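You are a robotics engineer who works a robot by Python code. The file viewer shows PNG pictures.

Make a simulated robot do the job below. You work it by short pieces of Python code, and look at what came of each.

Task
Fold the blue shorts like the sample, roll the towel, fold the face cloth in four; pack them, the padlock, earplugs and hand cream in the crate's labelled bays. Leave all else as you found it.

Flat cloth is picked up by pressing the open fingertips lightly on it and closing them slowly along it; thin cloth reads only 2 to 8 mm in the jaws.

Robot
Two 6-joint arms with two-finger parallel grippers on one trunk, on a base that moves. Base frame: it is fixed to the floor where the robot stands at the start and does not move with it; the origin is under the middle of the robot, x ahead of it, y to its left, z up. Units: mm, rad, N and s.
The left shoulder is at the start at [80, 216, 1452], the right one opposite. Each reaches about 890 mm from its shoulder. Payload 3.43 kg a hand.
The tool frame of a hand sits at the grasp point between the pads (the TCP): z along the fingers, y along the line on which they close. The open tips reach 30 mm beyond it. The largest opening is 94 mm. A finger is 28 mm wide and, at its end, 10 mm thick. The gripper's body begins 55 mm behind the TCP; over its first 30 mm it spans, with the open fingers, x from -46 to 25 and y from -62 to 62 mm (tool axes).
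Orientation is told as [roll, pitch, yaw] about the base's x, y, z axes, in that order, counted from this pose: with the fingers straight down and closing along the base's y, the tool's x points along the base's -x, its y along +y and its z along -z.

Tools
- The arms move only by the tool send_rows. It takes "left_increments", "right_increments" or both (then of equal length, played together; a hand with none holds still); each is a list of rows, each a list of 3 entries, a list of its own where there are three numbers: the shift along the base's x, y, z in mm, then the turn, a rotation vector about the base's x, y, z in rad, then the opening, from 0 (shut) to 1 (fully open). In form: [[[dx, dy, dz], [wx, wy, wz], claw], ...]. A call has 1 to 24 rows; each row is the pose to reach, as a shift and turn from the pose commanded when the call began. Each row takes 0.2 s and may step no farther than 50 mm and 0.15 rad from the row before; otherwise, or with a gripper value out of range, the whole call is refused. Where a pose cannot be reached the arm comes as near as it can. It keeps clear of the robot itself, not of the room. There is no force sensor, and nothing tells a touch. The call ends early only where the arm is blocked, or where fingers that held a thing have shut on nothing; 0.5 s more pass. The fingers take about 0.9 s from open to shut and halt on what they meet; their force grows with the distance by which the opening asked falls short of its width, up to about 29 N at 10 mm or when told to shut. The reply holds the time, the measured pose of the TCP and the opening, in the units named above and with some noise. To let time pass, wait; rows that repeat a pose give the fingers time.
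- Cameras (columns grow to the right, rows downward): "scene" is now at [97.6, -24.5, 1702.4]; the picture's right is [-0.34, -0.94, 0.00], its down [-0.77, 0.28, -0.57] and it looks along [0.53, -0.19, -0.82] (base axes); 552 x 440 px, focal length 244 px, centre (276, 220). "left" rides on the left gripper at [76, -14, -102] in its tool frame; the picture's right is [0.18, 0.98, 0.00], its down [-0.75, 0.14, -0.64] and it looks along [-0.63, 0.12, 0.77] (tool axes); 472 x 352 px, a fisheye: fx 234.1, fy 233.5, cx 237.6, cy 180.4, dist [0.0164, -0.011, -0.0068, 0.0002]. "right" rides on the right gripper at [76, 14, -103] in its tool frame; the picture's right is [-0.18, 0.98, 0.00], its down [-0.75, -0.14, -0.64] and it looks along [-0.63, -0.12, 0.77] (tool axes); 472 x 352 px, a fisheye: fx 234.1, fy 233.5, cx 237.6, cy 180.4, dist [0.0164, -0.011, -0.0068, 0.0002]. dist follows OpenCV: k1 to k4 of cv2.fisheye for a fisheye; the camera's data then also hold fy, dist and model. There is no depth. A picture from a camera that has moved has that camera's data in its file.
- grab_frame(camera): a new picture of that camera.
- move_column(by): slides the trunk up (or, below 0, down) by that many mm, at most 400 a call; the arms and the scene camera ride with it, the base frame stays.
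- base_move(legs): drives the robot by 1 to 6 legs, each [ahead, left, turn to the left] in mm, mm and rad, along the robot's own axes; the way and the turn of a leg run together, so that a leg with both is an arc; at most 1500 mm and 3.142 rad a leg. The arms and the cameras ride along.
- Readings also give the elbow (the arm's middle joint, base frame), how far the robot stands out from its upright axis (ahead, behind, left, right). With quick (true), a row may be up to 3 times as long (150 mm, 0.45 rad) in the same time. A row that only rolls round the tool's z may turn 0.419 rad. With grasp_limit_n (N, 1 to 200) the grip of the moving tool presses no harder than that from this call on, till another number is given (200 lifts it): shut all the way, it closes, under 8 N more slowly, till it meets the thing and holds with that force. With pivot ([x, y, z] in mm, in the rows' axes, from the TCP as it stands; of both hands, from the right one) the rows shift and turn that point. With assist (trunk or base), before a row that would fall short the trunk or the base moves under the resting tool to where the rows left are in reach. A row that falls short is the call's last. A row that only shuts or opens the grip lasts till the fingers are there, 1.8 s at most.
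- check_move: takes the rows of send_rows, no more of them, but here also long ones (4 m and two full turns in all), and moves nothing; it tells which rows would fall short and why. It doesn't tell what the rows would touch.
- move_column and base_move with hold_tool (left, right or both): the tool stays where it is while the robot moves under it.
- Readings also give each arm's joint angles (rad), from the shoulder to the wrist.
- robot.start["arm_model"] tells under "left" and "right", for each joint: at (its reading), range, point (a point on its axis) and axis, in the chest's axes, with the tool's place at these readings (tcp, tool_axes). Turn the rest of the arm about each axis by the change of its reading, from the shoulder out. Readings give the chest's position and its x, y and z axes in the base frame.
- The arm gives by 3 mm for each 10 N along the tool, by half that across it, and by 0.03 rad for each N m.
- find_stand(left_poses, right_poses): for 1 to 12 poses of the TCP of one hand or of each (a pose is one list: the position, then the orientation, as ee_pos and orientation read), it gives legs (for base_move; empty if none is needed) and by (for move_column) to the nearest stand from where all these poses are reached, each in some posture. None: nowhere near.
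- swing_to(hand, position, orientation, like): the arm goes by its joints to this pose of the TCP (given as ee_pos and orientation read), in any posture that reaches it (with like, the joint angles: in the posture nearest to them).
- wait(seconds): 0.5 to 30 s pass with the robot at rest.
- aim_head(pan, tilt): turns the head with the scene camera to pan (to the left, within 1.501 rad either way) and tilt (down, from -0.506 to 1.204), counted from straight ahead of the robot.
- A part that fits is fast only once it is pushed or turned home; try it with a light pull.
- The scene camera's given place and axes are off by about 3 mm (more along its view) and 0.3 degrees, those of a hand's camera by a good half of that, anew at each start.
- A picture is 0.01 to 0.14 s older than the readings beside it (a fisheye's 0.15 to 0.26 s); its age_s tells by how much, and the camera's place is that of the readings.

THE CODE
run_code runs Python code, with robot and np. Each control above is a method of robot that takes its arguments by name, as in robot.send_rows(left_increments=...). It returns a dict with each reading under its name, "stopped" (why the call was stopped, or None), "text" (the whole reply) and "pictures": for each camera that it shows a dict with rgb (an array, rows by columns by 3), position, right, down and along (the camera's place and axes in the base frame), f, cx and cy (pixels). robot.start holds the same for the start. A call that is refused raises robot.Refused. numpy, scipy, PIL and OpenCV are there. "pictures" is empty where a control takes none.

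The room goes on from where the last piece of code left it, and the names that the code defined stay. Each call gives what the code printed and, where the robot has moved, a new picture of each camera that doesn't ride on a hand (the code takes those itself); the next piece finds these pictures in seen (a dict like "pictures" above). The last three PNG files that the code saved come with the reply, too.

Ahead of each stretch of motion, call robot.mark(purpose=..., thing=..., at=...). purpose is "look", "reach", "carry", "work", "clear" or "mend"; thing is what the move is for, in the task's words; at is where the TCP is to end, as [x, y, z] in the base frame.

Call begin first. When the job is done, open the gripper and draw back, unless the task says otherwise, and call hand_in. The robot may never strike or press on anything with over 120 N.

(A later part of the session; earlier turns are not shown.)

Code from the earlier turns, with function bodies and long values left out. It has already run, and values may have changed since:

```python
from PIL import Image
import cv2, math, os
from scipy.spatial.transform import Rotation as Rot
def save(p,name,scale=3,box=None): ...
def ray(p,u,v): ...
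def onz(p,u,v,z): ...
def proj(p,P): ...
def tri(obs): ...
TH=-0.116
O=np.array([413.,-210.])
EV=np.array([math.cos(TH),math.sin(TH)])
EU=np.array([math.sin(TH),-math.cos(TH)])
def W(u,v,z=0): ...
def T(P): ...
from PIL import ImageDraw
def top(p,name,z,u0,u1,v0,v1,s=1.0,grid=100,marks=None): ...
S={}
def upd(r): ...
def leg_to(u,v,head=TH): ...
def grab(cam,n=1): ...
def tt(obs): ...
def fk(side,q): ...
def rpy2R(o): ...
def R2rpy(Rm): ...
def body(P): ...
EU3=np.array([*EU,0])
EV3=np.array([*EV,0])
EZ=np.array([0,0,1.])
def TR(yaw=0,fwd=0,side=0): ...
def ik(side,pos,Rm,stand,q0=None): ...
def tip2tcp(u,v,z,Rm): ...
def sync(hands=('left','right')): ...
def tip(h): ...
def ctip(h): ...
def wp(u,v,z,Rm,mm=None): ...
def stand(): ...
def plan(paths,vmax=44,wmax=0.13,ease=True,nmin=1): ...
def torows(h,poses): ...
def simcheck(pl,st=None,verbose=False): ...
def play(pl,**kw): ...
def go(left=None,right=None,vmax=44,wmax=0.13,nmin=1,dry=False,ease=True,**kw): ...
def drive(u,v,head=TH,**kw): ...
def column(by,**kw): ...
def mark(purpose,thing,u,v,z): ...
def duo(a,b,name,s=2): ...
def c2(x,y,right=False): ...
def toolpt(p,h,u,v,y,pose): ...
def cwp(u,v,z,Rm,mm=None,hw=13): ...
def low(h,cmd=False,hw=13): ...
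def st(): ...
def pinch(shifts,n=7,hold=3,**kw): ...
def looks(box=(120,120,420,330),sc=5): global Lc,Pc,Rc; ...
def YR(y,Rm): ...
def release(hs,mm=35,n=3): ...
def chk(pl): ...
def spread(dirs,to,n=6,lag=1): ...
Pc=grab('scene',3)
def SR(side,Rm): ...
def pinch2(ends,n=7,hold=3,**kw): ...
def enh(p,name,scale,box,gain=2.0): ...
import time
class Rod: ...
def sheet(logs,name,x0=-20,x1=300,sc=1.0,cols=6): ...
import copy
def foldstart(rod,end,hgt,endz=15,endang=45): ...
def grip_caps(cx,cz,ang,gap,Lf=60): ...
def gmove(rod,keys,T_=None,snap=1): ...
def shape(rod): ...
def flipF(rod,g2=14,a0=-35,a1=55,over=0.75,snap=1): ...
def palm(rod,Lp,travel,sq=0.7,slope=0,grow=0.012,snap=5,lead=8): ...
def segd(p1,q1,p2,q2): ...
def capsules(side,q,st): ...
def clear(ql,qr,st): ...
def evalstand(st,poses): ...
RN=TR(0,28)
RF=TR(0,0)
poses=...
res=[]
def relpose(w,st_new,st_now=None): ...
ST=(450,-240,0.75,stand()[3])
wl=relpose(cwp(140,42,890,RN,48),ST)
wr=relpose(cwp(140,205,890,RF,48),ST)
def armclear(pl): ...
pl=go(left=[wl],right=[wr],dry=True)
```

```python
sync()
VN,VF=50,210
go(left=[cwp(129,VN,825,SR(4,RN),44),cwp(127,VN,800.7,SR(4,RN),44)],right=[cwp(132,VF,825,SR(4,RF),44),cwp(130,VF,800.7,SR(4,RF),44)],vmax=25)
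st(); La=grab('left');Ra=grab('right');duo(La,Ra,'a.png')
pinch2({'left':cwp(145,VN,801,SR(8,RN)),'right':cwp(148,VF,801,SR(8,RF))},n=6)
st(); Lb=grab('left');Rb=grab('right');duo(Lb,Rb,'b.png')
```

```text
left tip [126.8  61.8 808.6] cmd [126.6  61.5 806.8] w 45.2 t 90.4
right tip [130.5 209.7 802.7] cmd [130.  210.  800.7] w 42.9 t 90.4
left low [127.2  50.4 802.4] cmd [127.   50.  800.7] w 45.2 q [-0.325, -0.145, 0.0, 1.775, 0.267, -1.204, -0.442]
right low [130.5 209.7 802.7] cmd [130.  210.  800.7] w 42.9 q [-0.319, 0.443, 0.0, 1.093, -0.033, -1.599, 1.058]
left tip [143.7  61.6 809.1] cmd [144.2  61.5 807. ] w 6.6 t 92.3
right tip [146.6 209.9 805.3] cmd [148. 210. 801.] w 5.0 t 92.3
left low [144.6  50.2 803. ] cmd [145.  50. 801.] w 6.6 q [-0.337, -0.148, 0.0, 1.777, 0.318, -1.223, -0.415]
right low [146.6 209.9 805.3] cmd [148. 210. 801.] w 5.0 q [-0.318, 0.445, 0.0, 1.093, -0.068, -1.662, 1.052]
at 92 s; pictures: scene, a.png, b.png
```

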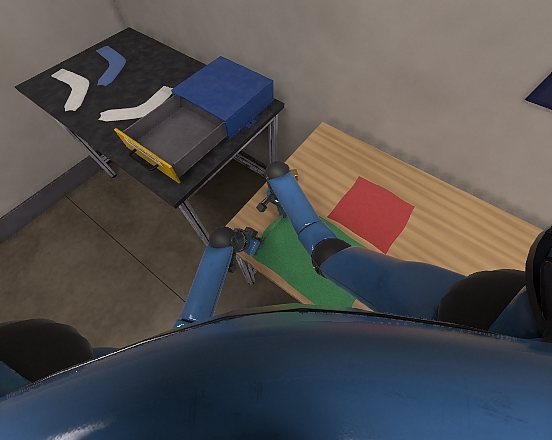

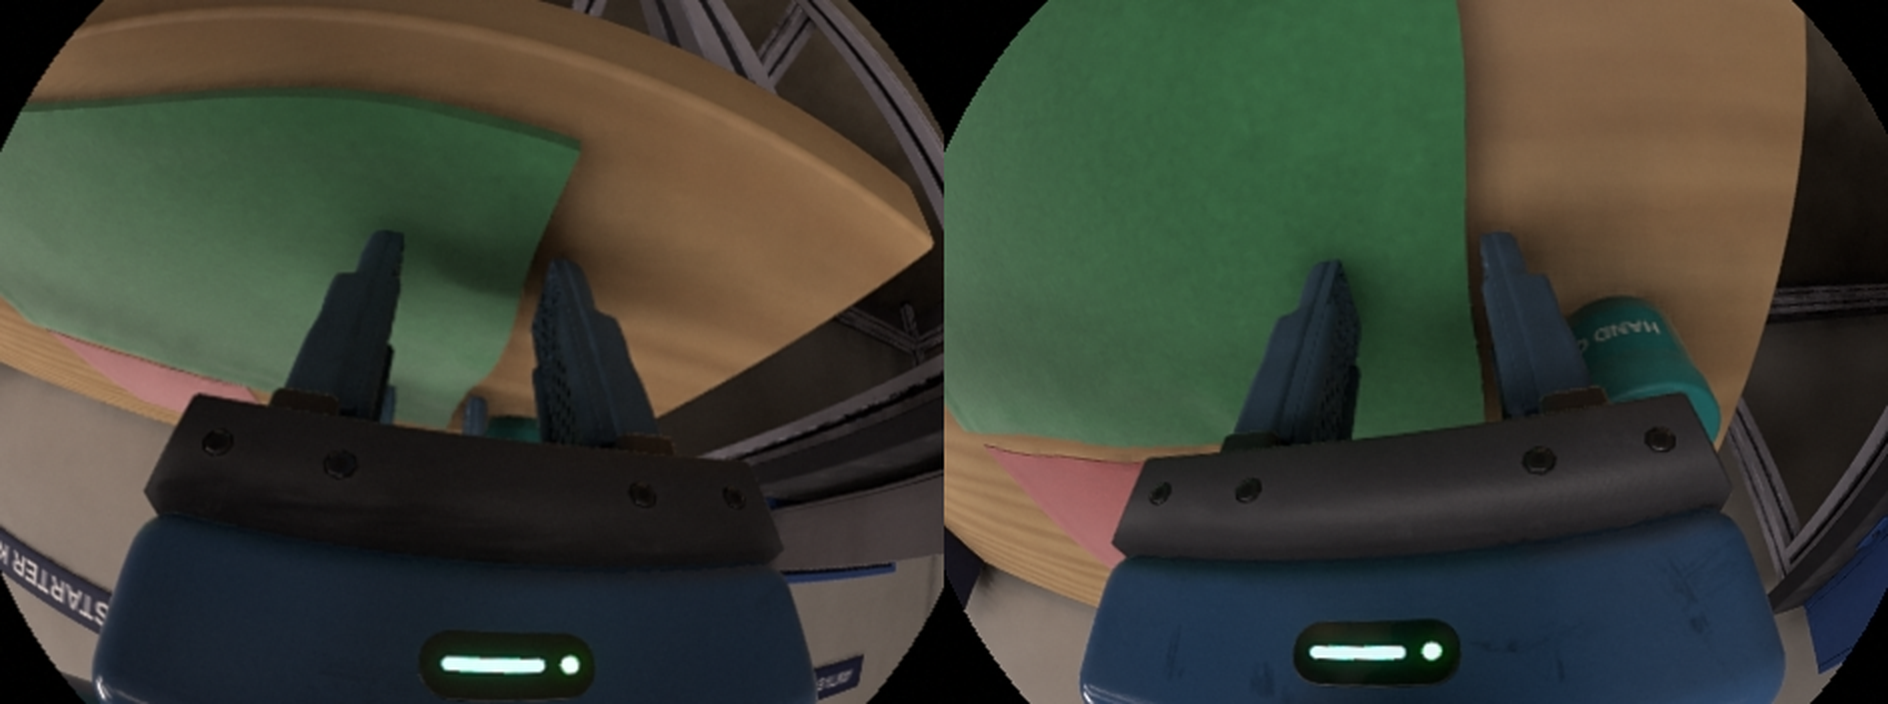

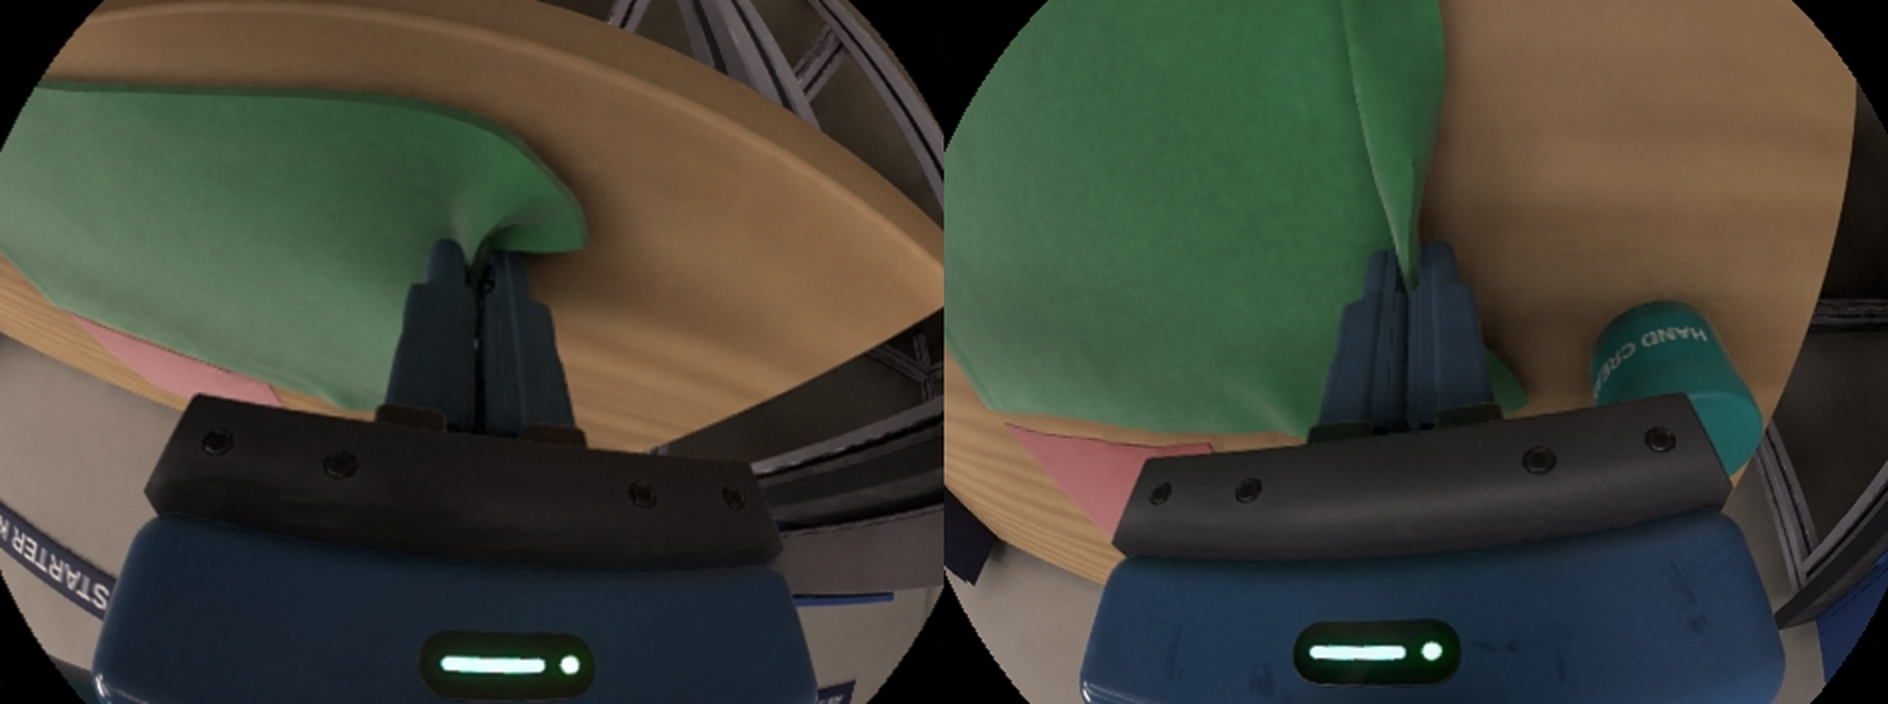

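```python
t0=time.time(); logs=[]
for lg in (15,22):
  for end in (100,115,130):
    r_=Rod(lg=lg,t=3)
    # hem pinned as an arch: nodes 0..4 in the jaws
    def hem(c,ang):
        a=math.radians(ang); up=np.array([math.sin(a),math.cos(a)]); y=np.array([math.cos(a),-math.sin(a)])
        return {4:c+y*1.6,3:c+y*1.6+up*10,2:c+up*19.8,1:c-y*1.6+up*10,0:c-y*1.6}
    x0=r_.x.copy(); h0=hem(np.array([38.,3]),0)
    r_.x[:5]=[h0[i] for i in range(5)]
    def pf(a):
        c=np.array([38+(end-38)*(1-math.cos(math.pi*a))/2,3+(end-38)*0.42*math.sin(math.pi*a)+20*a]); return hem(c,50*a)
    r_.run(1.0,pinf=pf,snap=2)
    r_.run(0.15,capf=lambda t:grip_caps(end,23,50,7+25*t),snap=1); r_.run(0.4,capf=lambda t:grip_caps(end+35*t,23+28*t,50,32),snap=1); r_.run(0.4,snap=1)
    logs.append(r_.log)
sheet(logs,'a.png',x0=0,x1=240,cols=5,sc=1.2); print(time.time()-t0)
```

```text
4.672671318054199
at 92 s; pictures: a.png
```

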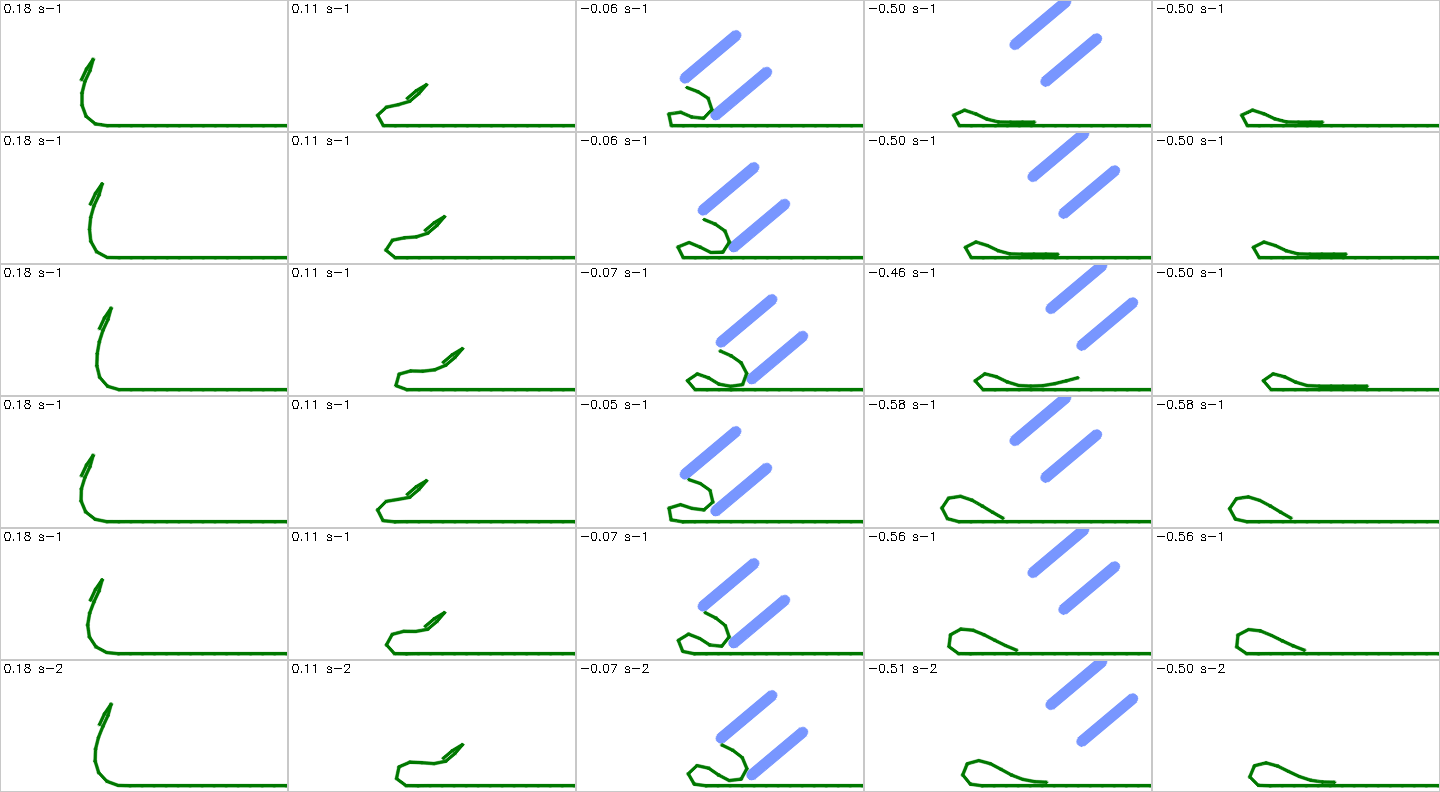

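```python
def bodylow(w,side):
    sg=-1 if side=='left' else 1
    pts=[(x,y,z) for x in(-46,25) for y in(-62,62) for z in(-55,-85)]+[(76+a,14*sg+b,-103+c) for a in(-18,18) for b in(-18,18) for c in(-18,18)]
    P=np.array([T(w[0]+w[1]@np.array(p,float)) for p in pts]); return P[np.argmin(P[:,2])].round()
def both(keys,dv=(0,0)):
    return dict(left=[cwp(u,VN+dv[0],z,SR(sd,RN),*o) for u,z,sd,*o in keys],right=[cwp(u+3,VF+dv[1],z,SR(sd,RF),*o) for u,z,sd,*o in keys])
mark('work','towel: turn the edge over',212,130,845)
k=both([(152,818,0),(178,838,-22),(208,824,-48)])
print(bodylow(k['left'][-1],'left'),bodylow(k['right'][-1],'right'))
pl=go(**k,vmax=20,dry=True); armclear(pl)
if chk(pl):
    play(pl); looks(box=(180,150,400,320),sc=6)
```

```text
[301.  -1. 824.] [316. 256. 835.]
left rows 9 ik err [0, 0, 0, 0, 0, 0, 0, 0, 0] min elbow z 1032 max dq 0.18 end q [-1.18 -0.11  0.    1.59 -0.94 -1.37  0.36]
right rows 9 ik err [0, 0, 0, 0, 0, 0, 0, 0, 0] min elbow z 1032 max dq 0.18 end q [ 0.15 -0.15  0.    1.67  0.76 -1.11  0.39]
clear [59, 59, 59, 59, 59, 59, 59, 59, 59]
left hand would fall short: row 8, 9 (row 8: the arm would meet the robot's body; short by 11.0 mm and 0.087 rad; no clear posture reaches the last pose from here; it does with the base -100.0 mm ahead and 0.0 to the left; it does with the tool turned by [-0.227, 0.122, -0.087] rad about the base axes; with assist the robot looks for a place from which the rows are in reach)
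at 92 s; pictures: scene
```

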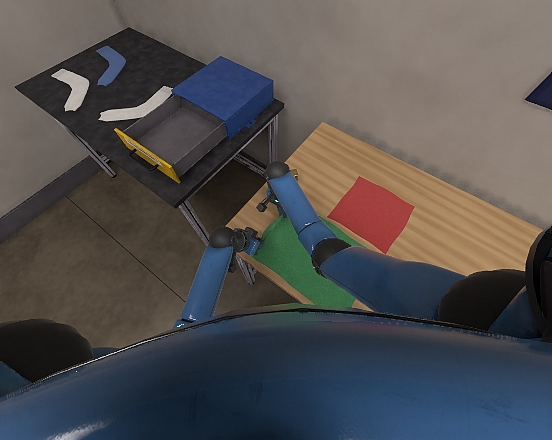

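```python
for fw,sd in ((18,-46),(14,-46),(22,-42)):
    k=both([(152,818,0),(178,838,-22),(208,824,-46)])
    k['left'][1]=cwp(178,VN,838,SR(-22,TR(0,(28+fw)/2)));k['left'][2]=cwp(208,VN,824,SR(sd,TR(0,fw)))
    pl=go(**k,vmax=20,dry=True); m=armclear(pl)
    if chk(pl) and m>10:
        print(fw,sd); play(pl); looks(box=(180,150,400,320),sc=6); break
```

```text
left rows 9 ik err [0, 0, 0, 0, 0, 0, 0, 0, 0] min elbow z 1032 max dq 0.17 end q [-1.14 -0.02  0.    1.54 -0.85 -1.53  0.31]
right rows 9 ik err [0, 0, 0, 0, 0, 0, 0, 0, 0] min elbow z 1032 max dq 0.17 end q [ 0.13 -0.14  0.    1.68  0.71 -1.13  0.43]
clear [60, 58, 55, 50, 46, 42, 39, 35, 33]
left hand would fall short: row 8, 9 (row 8: the arm would meet the robot's body; short by 13.0 mm and 0.105 rad; no clear posture reaches the last pose from here; it does with the base -71.0 mm ahead and -71.0 to the left; it does with the tool turned by [-0.244, 0.087, -0.052] rad about the base axes; with assist the robot looks for a place from which the rows are in reach)
left rows 9 ik err [0, 0, 0, 0, 0, 0, 0, 0, 0] min elbow z 1032 max dq 0.17 end q [-1.13  0.03  0.    1.5  -0.83 -1.59  0.3 ]
right rows 9 ik err [0, 0, 0, 0, 0, 0, 0, 0, 0] min elbow z 1032 max dq 0.17 end q [ 0.13 -0.14  0.    1.68  0.71 -1.13  0.43]
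clear [60, 58, 53, 46, 41, 35, 30, 25, 23]
left hand would fall short: row 8, 9 (row 8: the arm would meet the robot's body; short by 12.0 mm and 0.105 rad; no clear posture reaches the last pose from here; it does with the base -71.0 mm ahead and -71.0 to the left; it does with the tool turned by [-0.489, 0.157, -0.087] rad about the base axes; with assist the robot looks for a place from which the rows are in reach)
left rows 9 ik err [0, 0, 0, 0, 0, 0, 0, 0, 0] min elbow z 1032 max dq 0.17 end q [-1.12 -0.07  0.    1.63 -0.81 -1.44  0.3 ]
right rows 9 ik err [0, 0, 0, 0, 0, 0, 0, 0, 0] min elbow z 1032 max dq 0.17 end q [ 0.13 -0.14  0.    1.68  0.71 -1.13  0.43]
clear [60, 59, 56, 54, 51, 49, 46, 44, 43]
left hand would fall short: row 8, 9 (row 8: the arm would meet the robot's body; short by 10.0 mm and 0.07 rad; no clear posture reaches the last pose from here; it does with the base -71.0 mm ahead and -71.0 to the left; it does with the tool turned by [-0.227, 0.087, -0.07] rad about the base axes; with assist the robot looks for a place from which the rows are in reach)
at 92 s; pictures: scene
```

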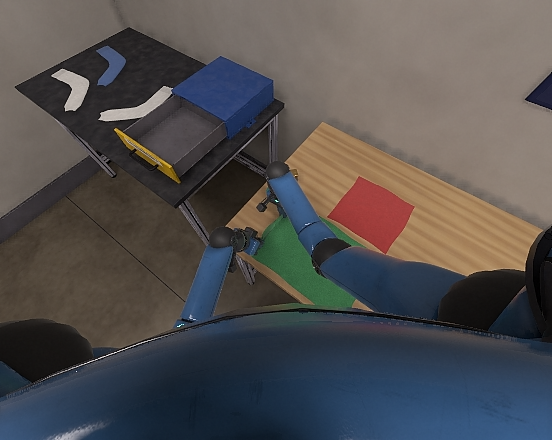

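```python
k=both([(152,818,0),(178,838,-22),(210,824,-44)])
k['left'][1]=cwp(178,VN,838,SR(-17,TR(0,26)));k['left'][2]=cwp(210,VN,823,SR(-33,TR(0,24)))
pl=go(**k,vmax=20,dry=True); m=armclear(pl)
if chk(pl) and m>10:
    play(pl); looks(box=(180,150,400,320),sc=6)
```

```text
left rows 8 ik err [0, 0, 0, 0, 0, 0, 0, 0] min elbow z 1032 max dq 0.16 end q [-1.05 -0.12  0.    1.73 -0.66 -1.36  0.24]
right rows 8 ik err [0, 0, 0, 0, 0, 0, 0, 0] min elbow z 1032 max dq 0.18 end q [ 0.12 -0.14  0.    1.7   0.67 -1.15  0.47]
clear [60, 58, 56, 54, 52, 51, 50, 49]
every row is in reach
left tip [211.9  62.3 828.2] cmd [212.9  61.9 827.4] w 6.3 t 94.4
right tip [213.5 210.2 823.8] cmd [213. 210. 824.] w 4.3 t 94.4
at 94 s; pictures: scene, a.png, b.png
```

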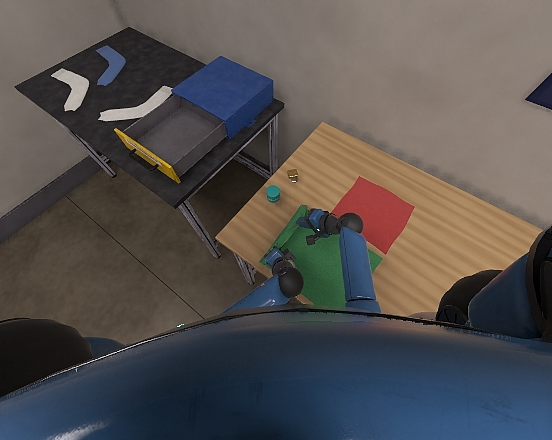

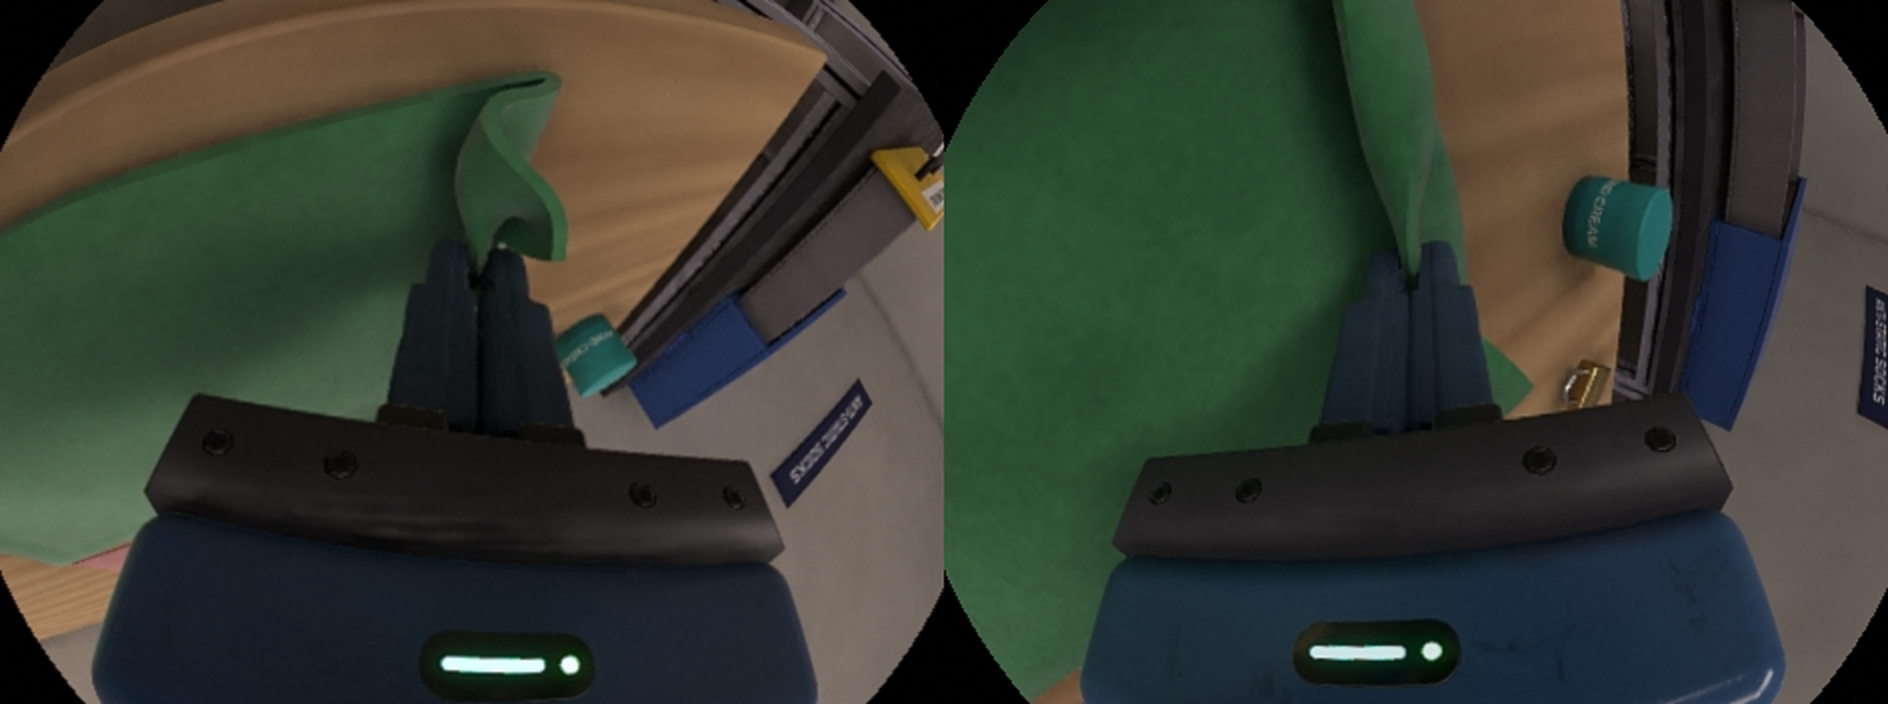

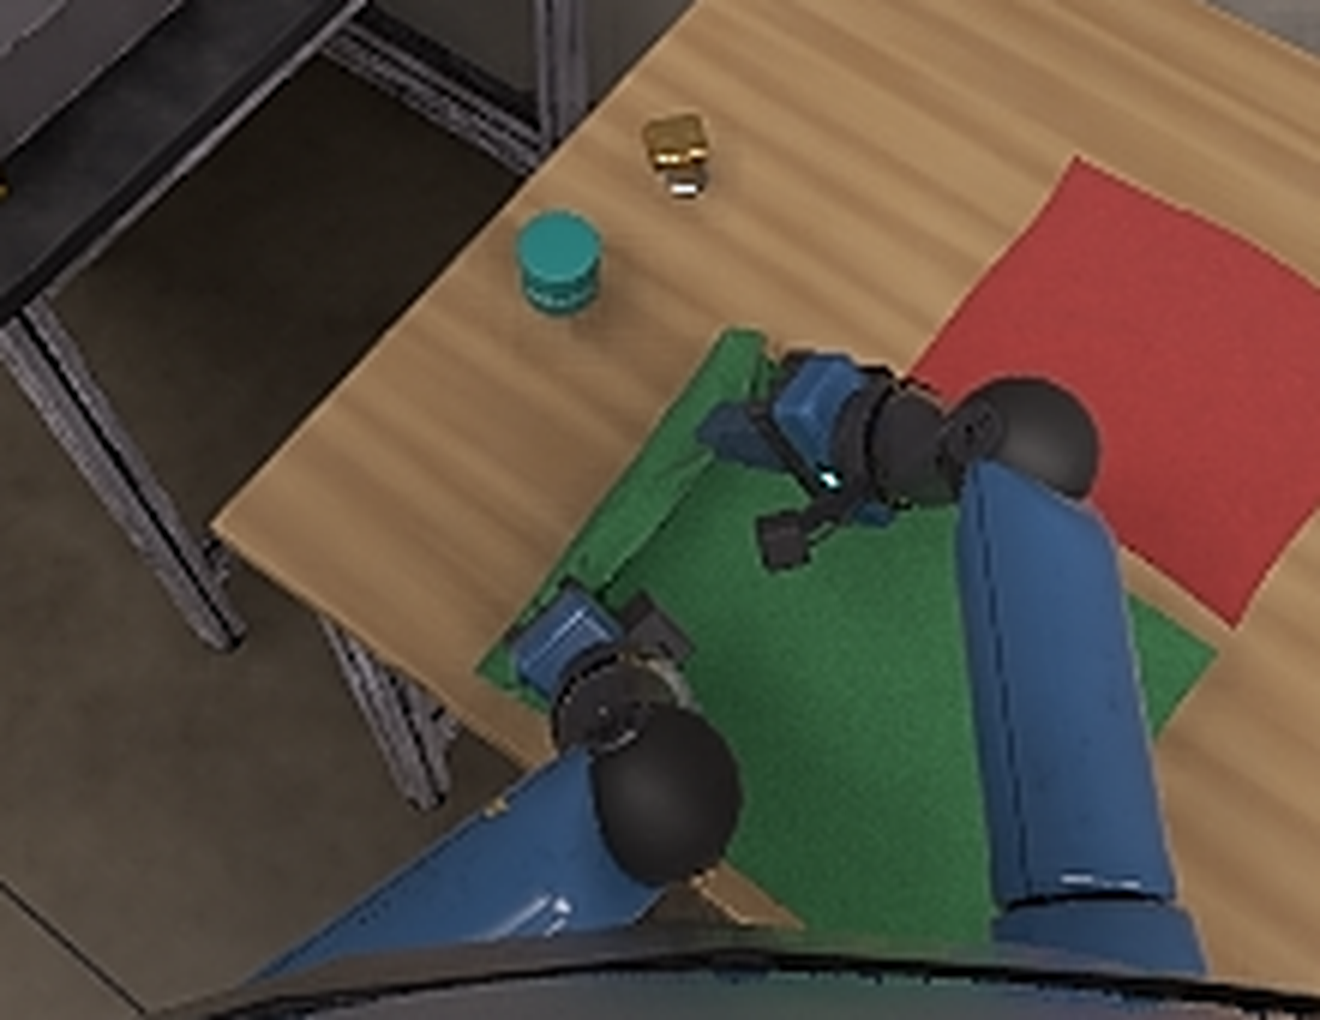

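```python
def onv(p,x,y,v):
    o,d=ray(p,x,y); o2=T(o); d2=np.array([d@EU3,d@EV3,d[2]]); return o2+d2*(v-o2[1])/d2[1]
def side_view(p,name,v,u0,u1,z0=790,z1=880,s=8,grid=10):
    us=np.arange(u0,u1,1/s); zs=np.arange(z1,z0,-1/s); U,Z=np.meshgrid(us,zs)
    P=np.concatenate([O[None,None,:]+U[...,None]*EU+v*EV,Z[...,None]],2).reshape(-1,3)
    uv=proj(p,P).reshape(U.shape+(2,)).astype(np.float32)
    im=Image.fromarray(cv2.remap(np.clip(255*(p['rgb']/255.)**0.7,0,255).astype(np.uint8),uv[...,0],uv[...,1],cv2.INTER_CUBIC)); d=ImageDraw.Draw(im,'RGBA')
    for u in range(u0,u1,grid): d.line([((u-u0)*s,0),((u-u0)*s,im.height)],fill=(255,255,255,45)); d.text(((u-u0)*s+2,2),str(u),fill=(255,255,0))
    for z in range(z0,z1,grid): d.line([(0,(z1-z)*s),(im.width,(z1-z)*s)],fill=(255,255,255,45)); d.text((2,(z1-z)*s-11),str(z),fill=(255,255,0))
    if name: im.save(name)
    return np.array(im)
Lc=grab('left',3)
print([T(onz(Lc,*c2(*pt),801.5)).round(1) for pt in [(540,73),(400,103),(200,157)]])
side_view(Lc,'a.png',1,140,280);
top(Pc,'b.png',805,60,360,-40,320,3,20);
```

```text
[array([188.7,   1.8, 801.5]), array([230.5,   5.7, 801.5]), array([280.5,   5.4, 801.5])]
at 94 s; pictures: a.png, b.png
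```

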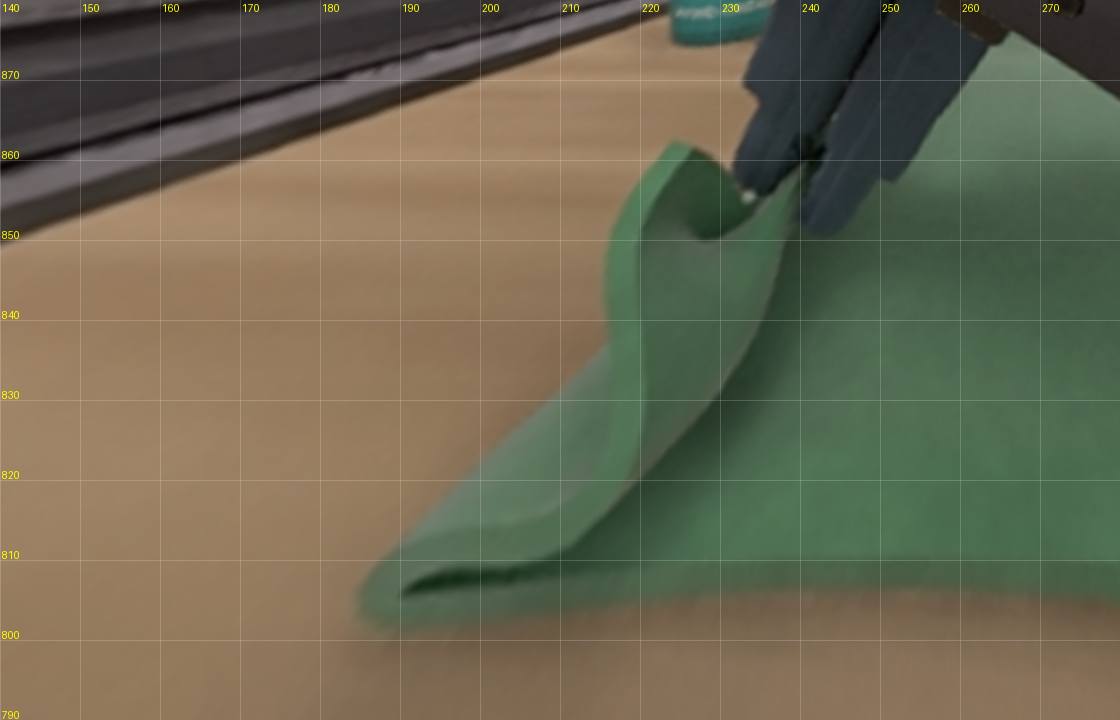

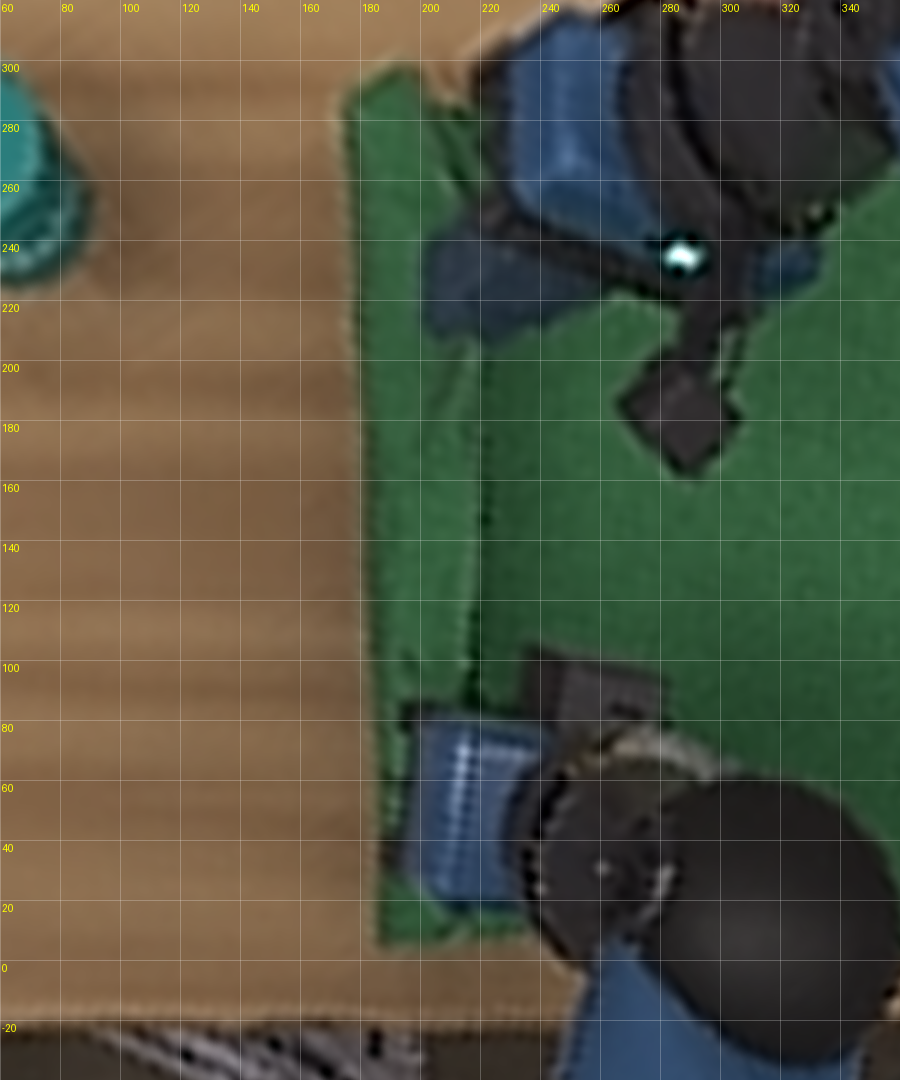

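```python
RN=TR(0,24)
release(('left','right'),16,2)
pl=go(left=[cwp(228,VN,817,SR(-26,RN),18),cwp(252,VN,817,SR(-18,RN),18),cwp(245,VN-6,845,SR(-8,RN),26),cwp(195,VN-8,850,SR(10,RN),34)],
      right=[cwp(230,VF,817,SR(-36,RF),18),cwp(252,VF,817,SR(-26,RF),18),cwp(245,VF,845,SR(-12,RF),26),cwp(190,VF,850,SR(10,RF),34)],vmax=22,dry=True); m=armclear(pl)
if chk(pl) and m>10:
    play(pl); looks(box=(180,150,400,320),sc=6)
    a=top(Lc,None,806,120,340,-30,310,3,20); b=top(Rc,None,806,120,340,-30,310,3,20)
    Image.fromarray(np.hstack([a,b])).save('c.png')
```

```text
left tip [212.4  61.9 828.5] cmd [212.9  61.9 827.4] w 16.2 t 95.8
right tip [213.7 209.7 824.1] cmd [213. 210. 824.] w 16.2 t 95.8
left rows 9 ik err [0, 0, 0, 0, 0, 0, 0, 0, 0] min elbow z 1032 max dq 0.14 end q [-0.48 -0.16  0.    1.95  0.27 -1.43 -0.22]
right rows 9 ik err [0, 0, 0, 0, 0, 0, 0, 0, 0] min elbow z 1032 max dq 0.15 end q [-0.28  0.33  0.    1.4  -0.1  -1.88  1.  ]
clear [49, 49, 48, 51, 54, 56, 57, 58, 58]
every row is in reach
left tip [194.   54.4 856.4] cmd [194.1  53.9 855.2] w 34.3 t 98.1
right tip [191.1 210.4 850.4] cmd [190. 210. 850.] w 34.3 t 98.1
at 98 s; pictures: scene, a.png, b.png, c.png
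```

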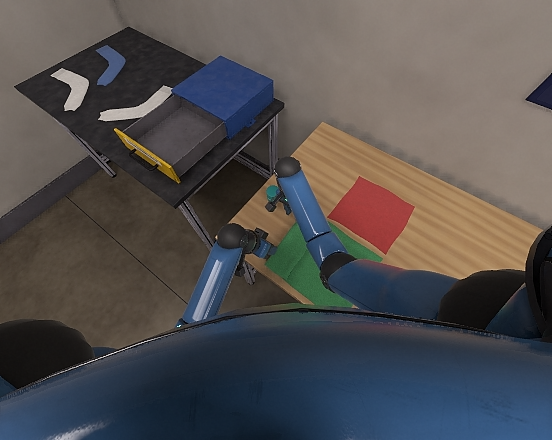

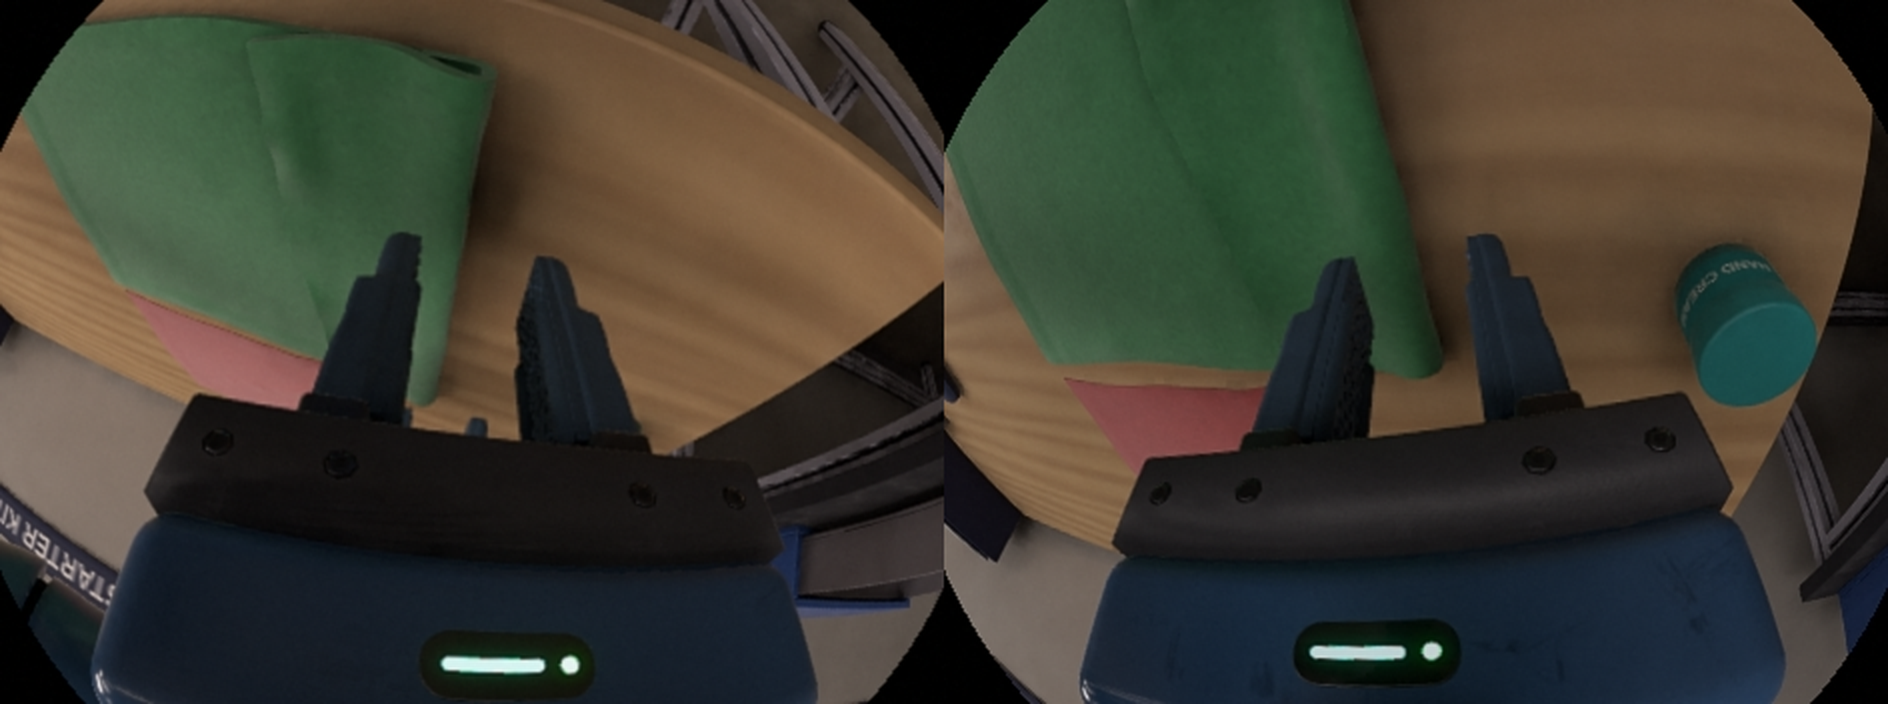

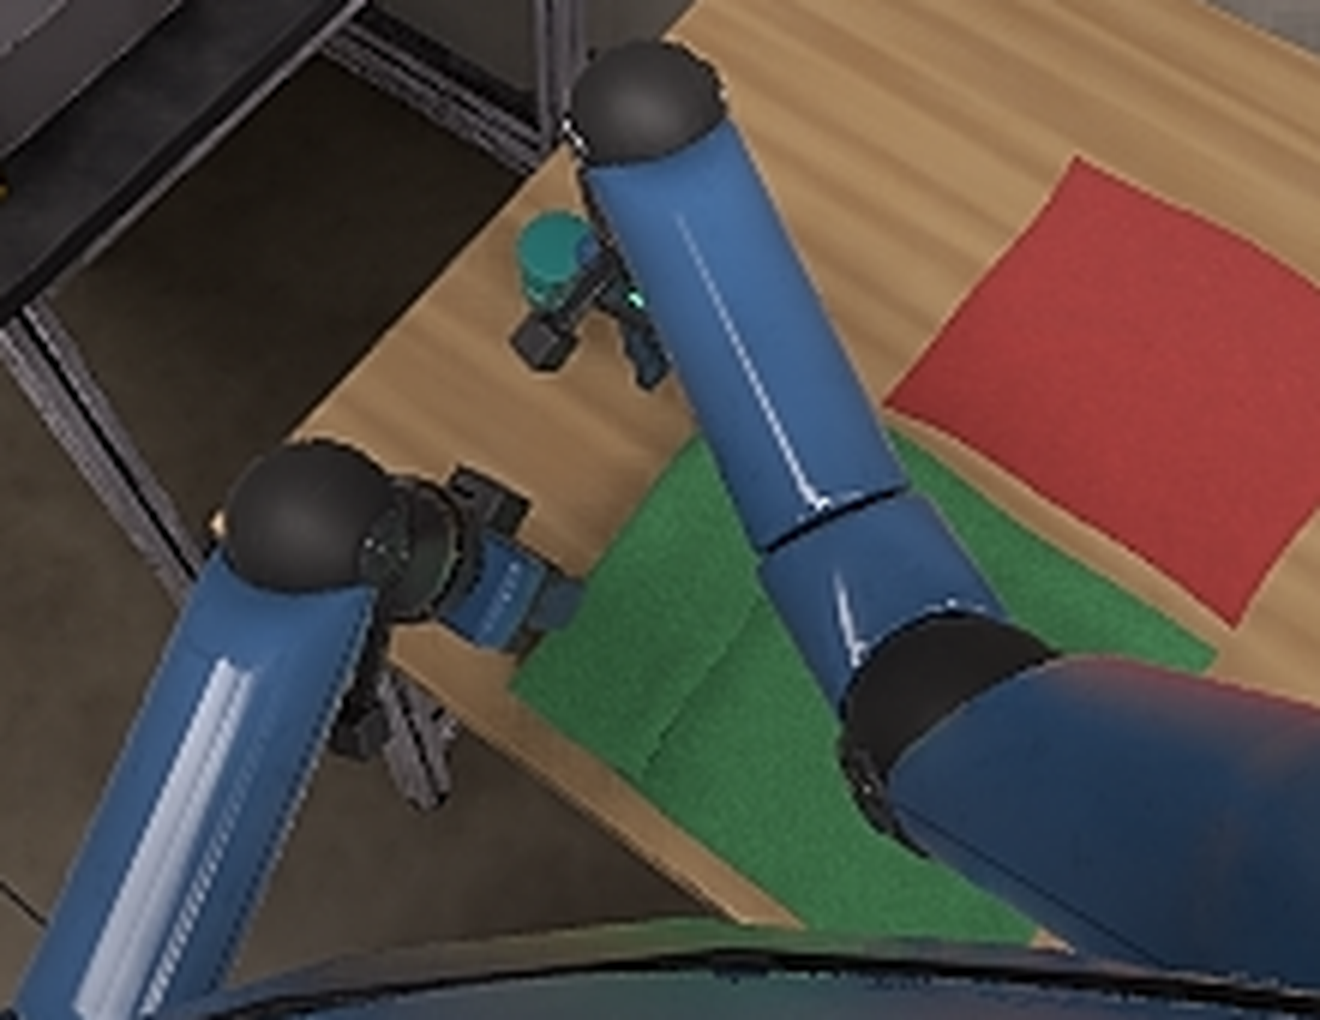

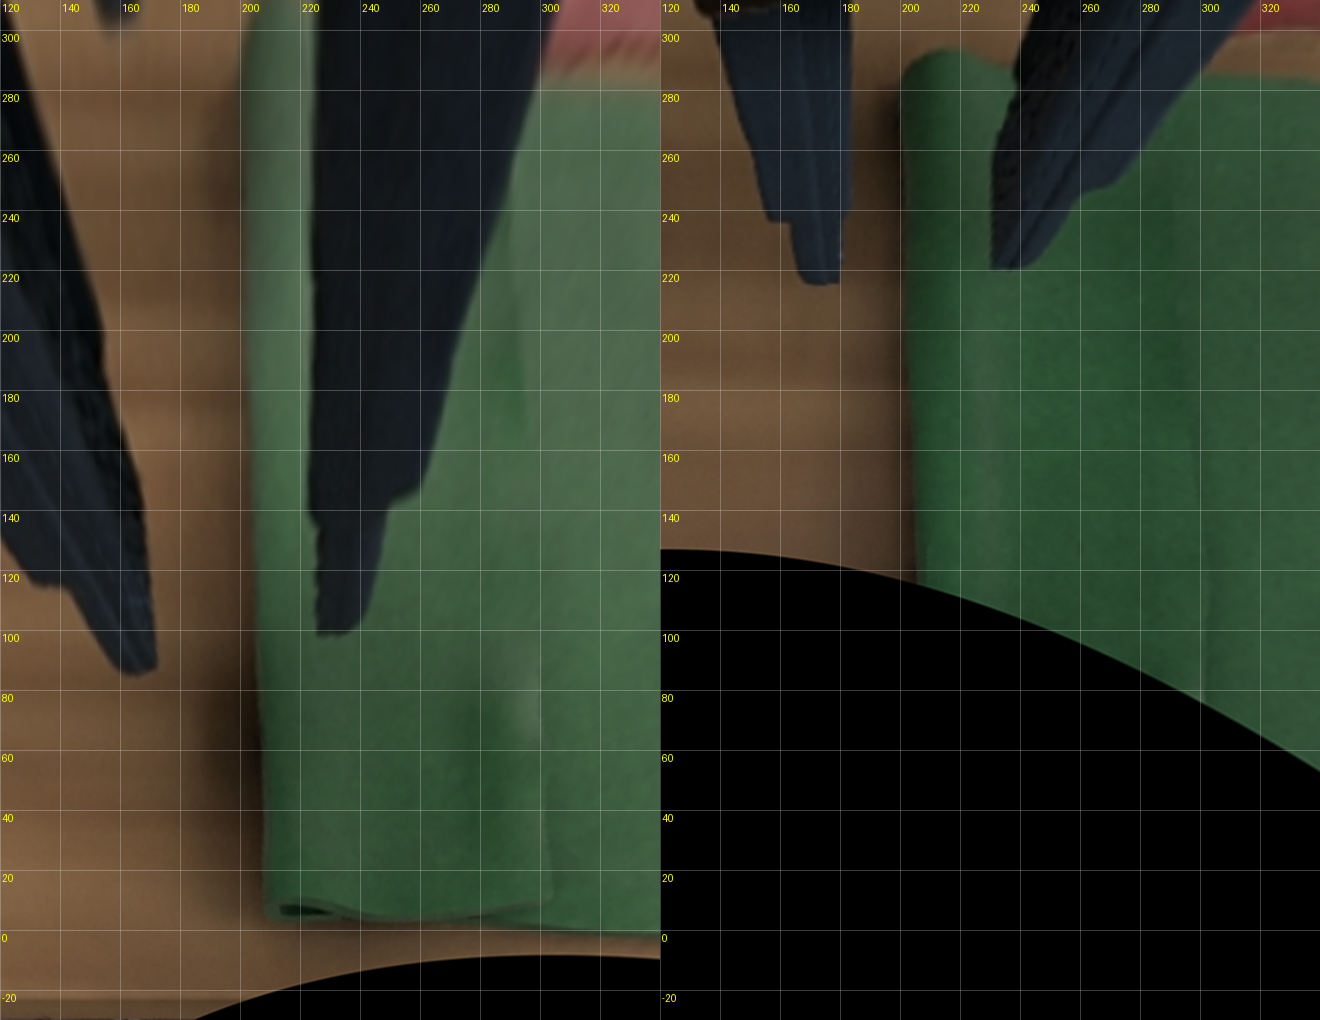

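```python
def mk(lg,t=3.5):
    r_=Rod(lg=lg,t=t); foldstart(r_,182,75); r_.log=r_.log[-1:]; return r_
t0=time.time(); logs=[]; cores={}
for lg in (13,16):
  r0=mk(lg)
  for G,fw in ((48,35),(48,50),(62,45)):
    r_=copy.deepcopy(r0); e=r_.x[0,0]+2; g=G+6; g2=8
    c=e+6-g/2; cr=e-G+g2/2; ub=G+4
    gmove(r_,[(c,25,2,g),(c,6.0,2,g),(cr,6.5,8,g2),(cr-25,40,0,g2),(ub+22,36,10,g2),(ub+fw,17,45,g2),(ub+fw+3,19,45,g2+8),(ub+fw+28,42,45,g2+8)]); r_.run(0.5)
    logs.append(r_.log[2:]); cores[lg,G,fw]=r_
sheet(logs,'a.png',x0=20,x1=220,cols=7,sc=1.3); print(time.time()-t0)
```

```text
13.28143858909607
at 98 s; pictures: a.png
```

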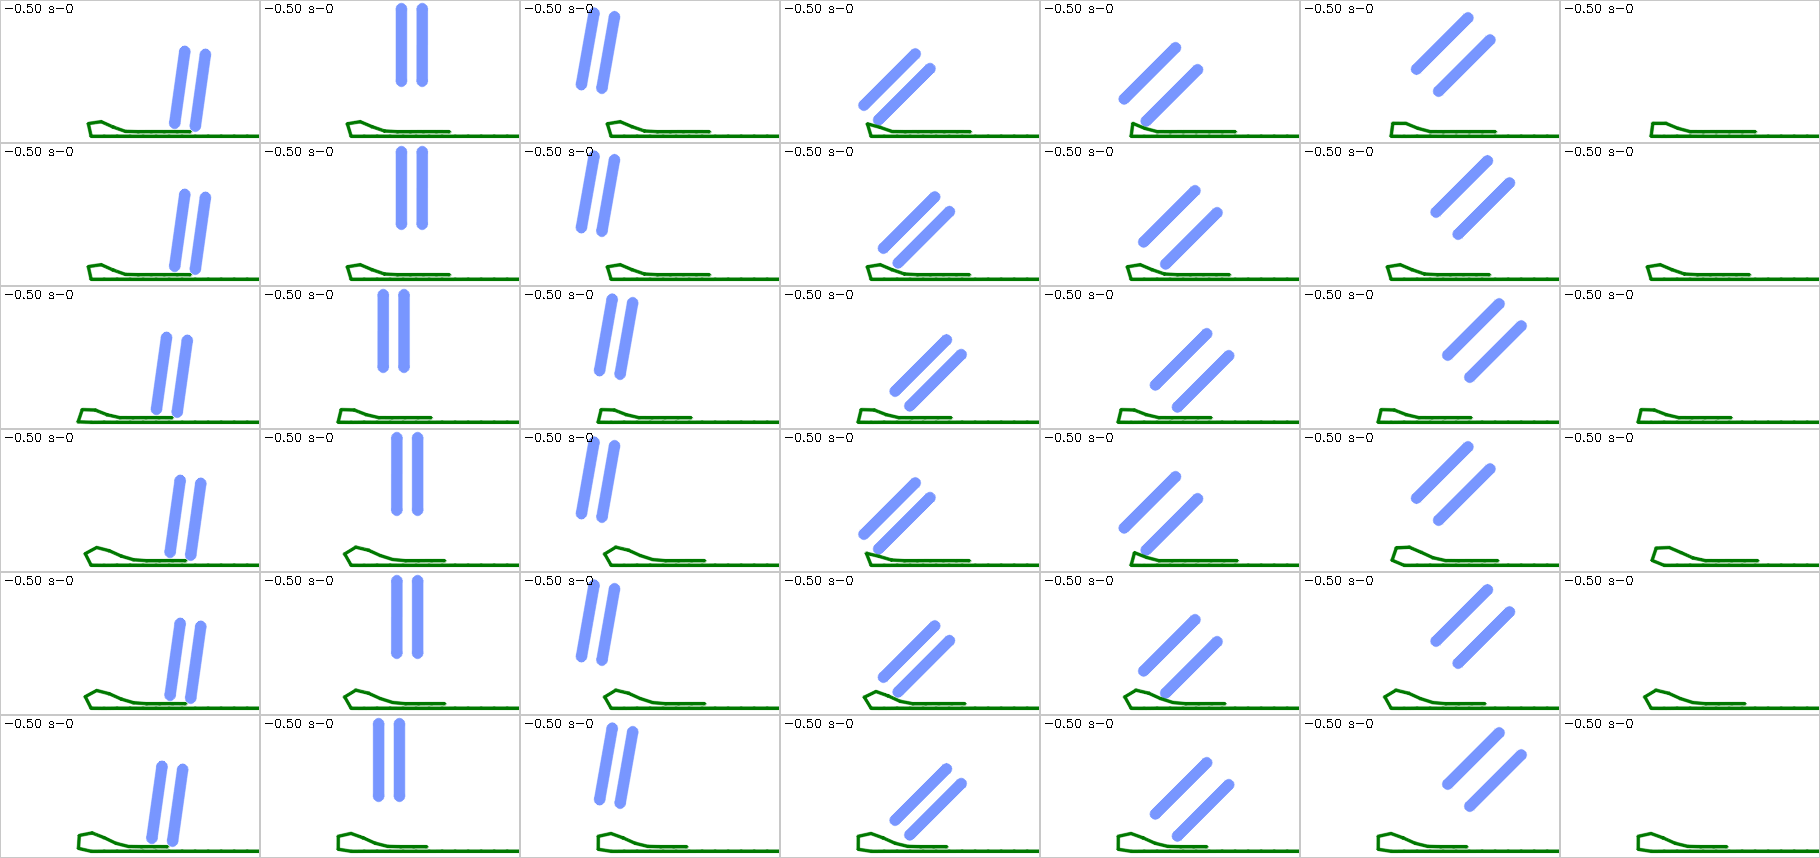

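```python
def core(lg,fw,zz=16,t=3.5,ang=45,nh=4):
    r_=Rod(lg=lg,t=t)
    def hem(c,ang):
        a=math.radians(ang); up=np.array([math.sin(a),math.cos(a)]); y=np.array([math.cos(a),-math.sin(a)]); w=t/2+.1
        if nh==4: return {4:c-y*w,3:c-y*w+up*10,2:c+up*19.8,1:c+y*w+up*10,0:c+y*w}
        return {6:c-y*w,5:c-y*w+up*10,4:c-y*w+up*20,3:c+up*29.8,2:c+y*w+up*20,1:c+y*w+up*10,0:c+y*w}
    ub=nh*10+20
    h0=hem(np.array([ub+2.,22]),0)
    for i in h0: r_.x[i]=h0[i]
    r_.x[nh+1]=[ub,12]
    r_.run(0.6,pinf=lambda a:hem(np.array([ub+2+fw*a,22+(zz-22)*a]),ang*a),snap=1)
    gmove(r_,[(ub+2+fw,zz,ang,2*t+.5),(ub+2+fw+3,zz+3,ang,2*t+9),(ub+2+fw+28,zz+28,ang,2*t+9)]); r_.run(0.5)
    return r_
t0=time.time(); logs=[]
for lg in (13,16):
  for fw,nh in ((15,4),(30,4),(45,4),(15,6),(30,6)):
    cores[lg,fw,nh]=r_=core(lg,fw,nh=nh); logs+=r_.log
sheet([logs],'a.png',x0=10,x1=180,cols=8,sc=1.3); print(time.time()-t0)
```

```text
6.685267925262451
at 98 s; pictures: a.png
```

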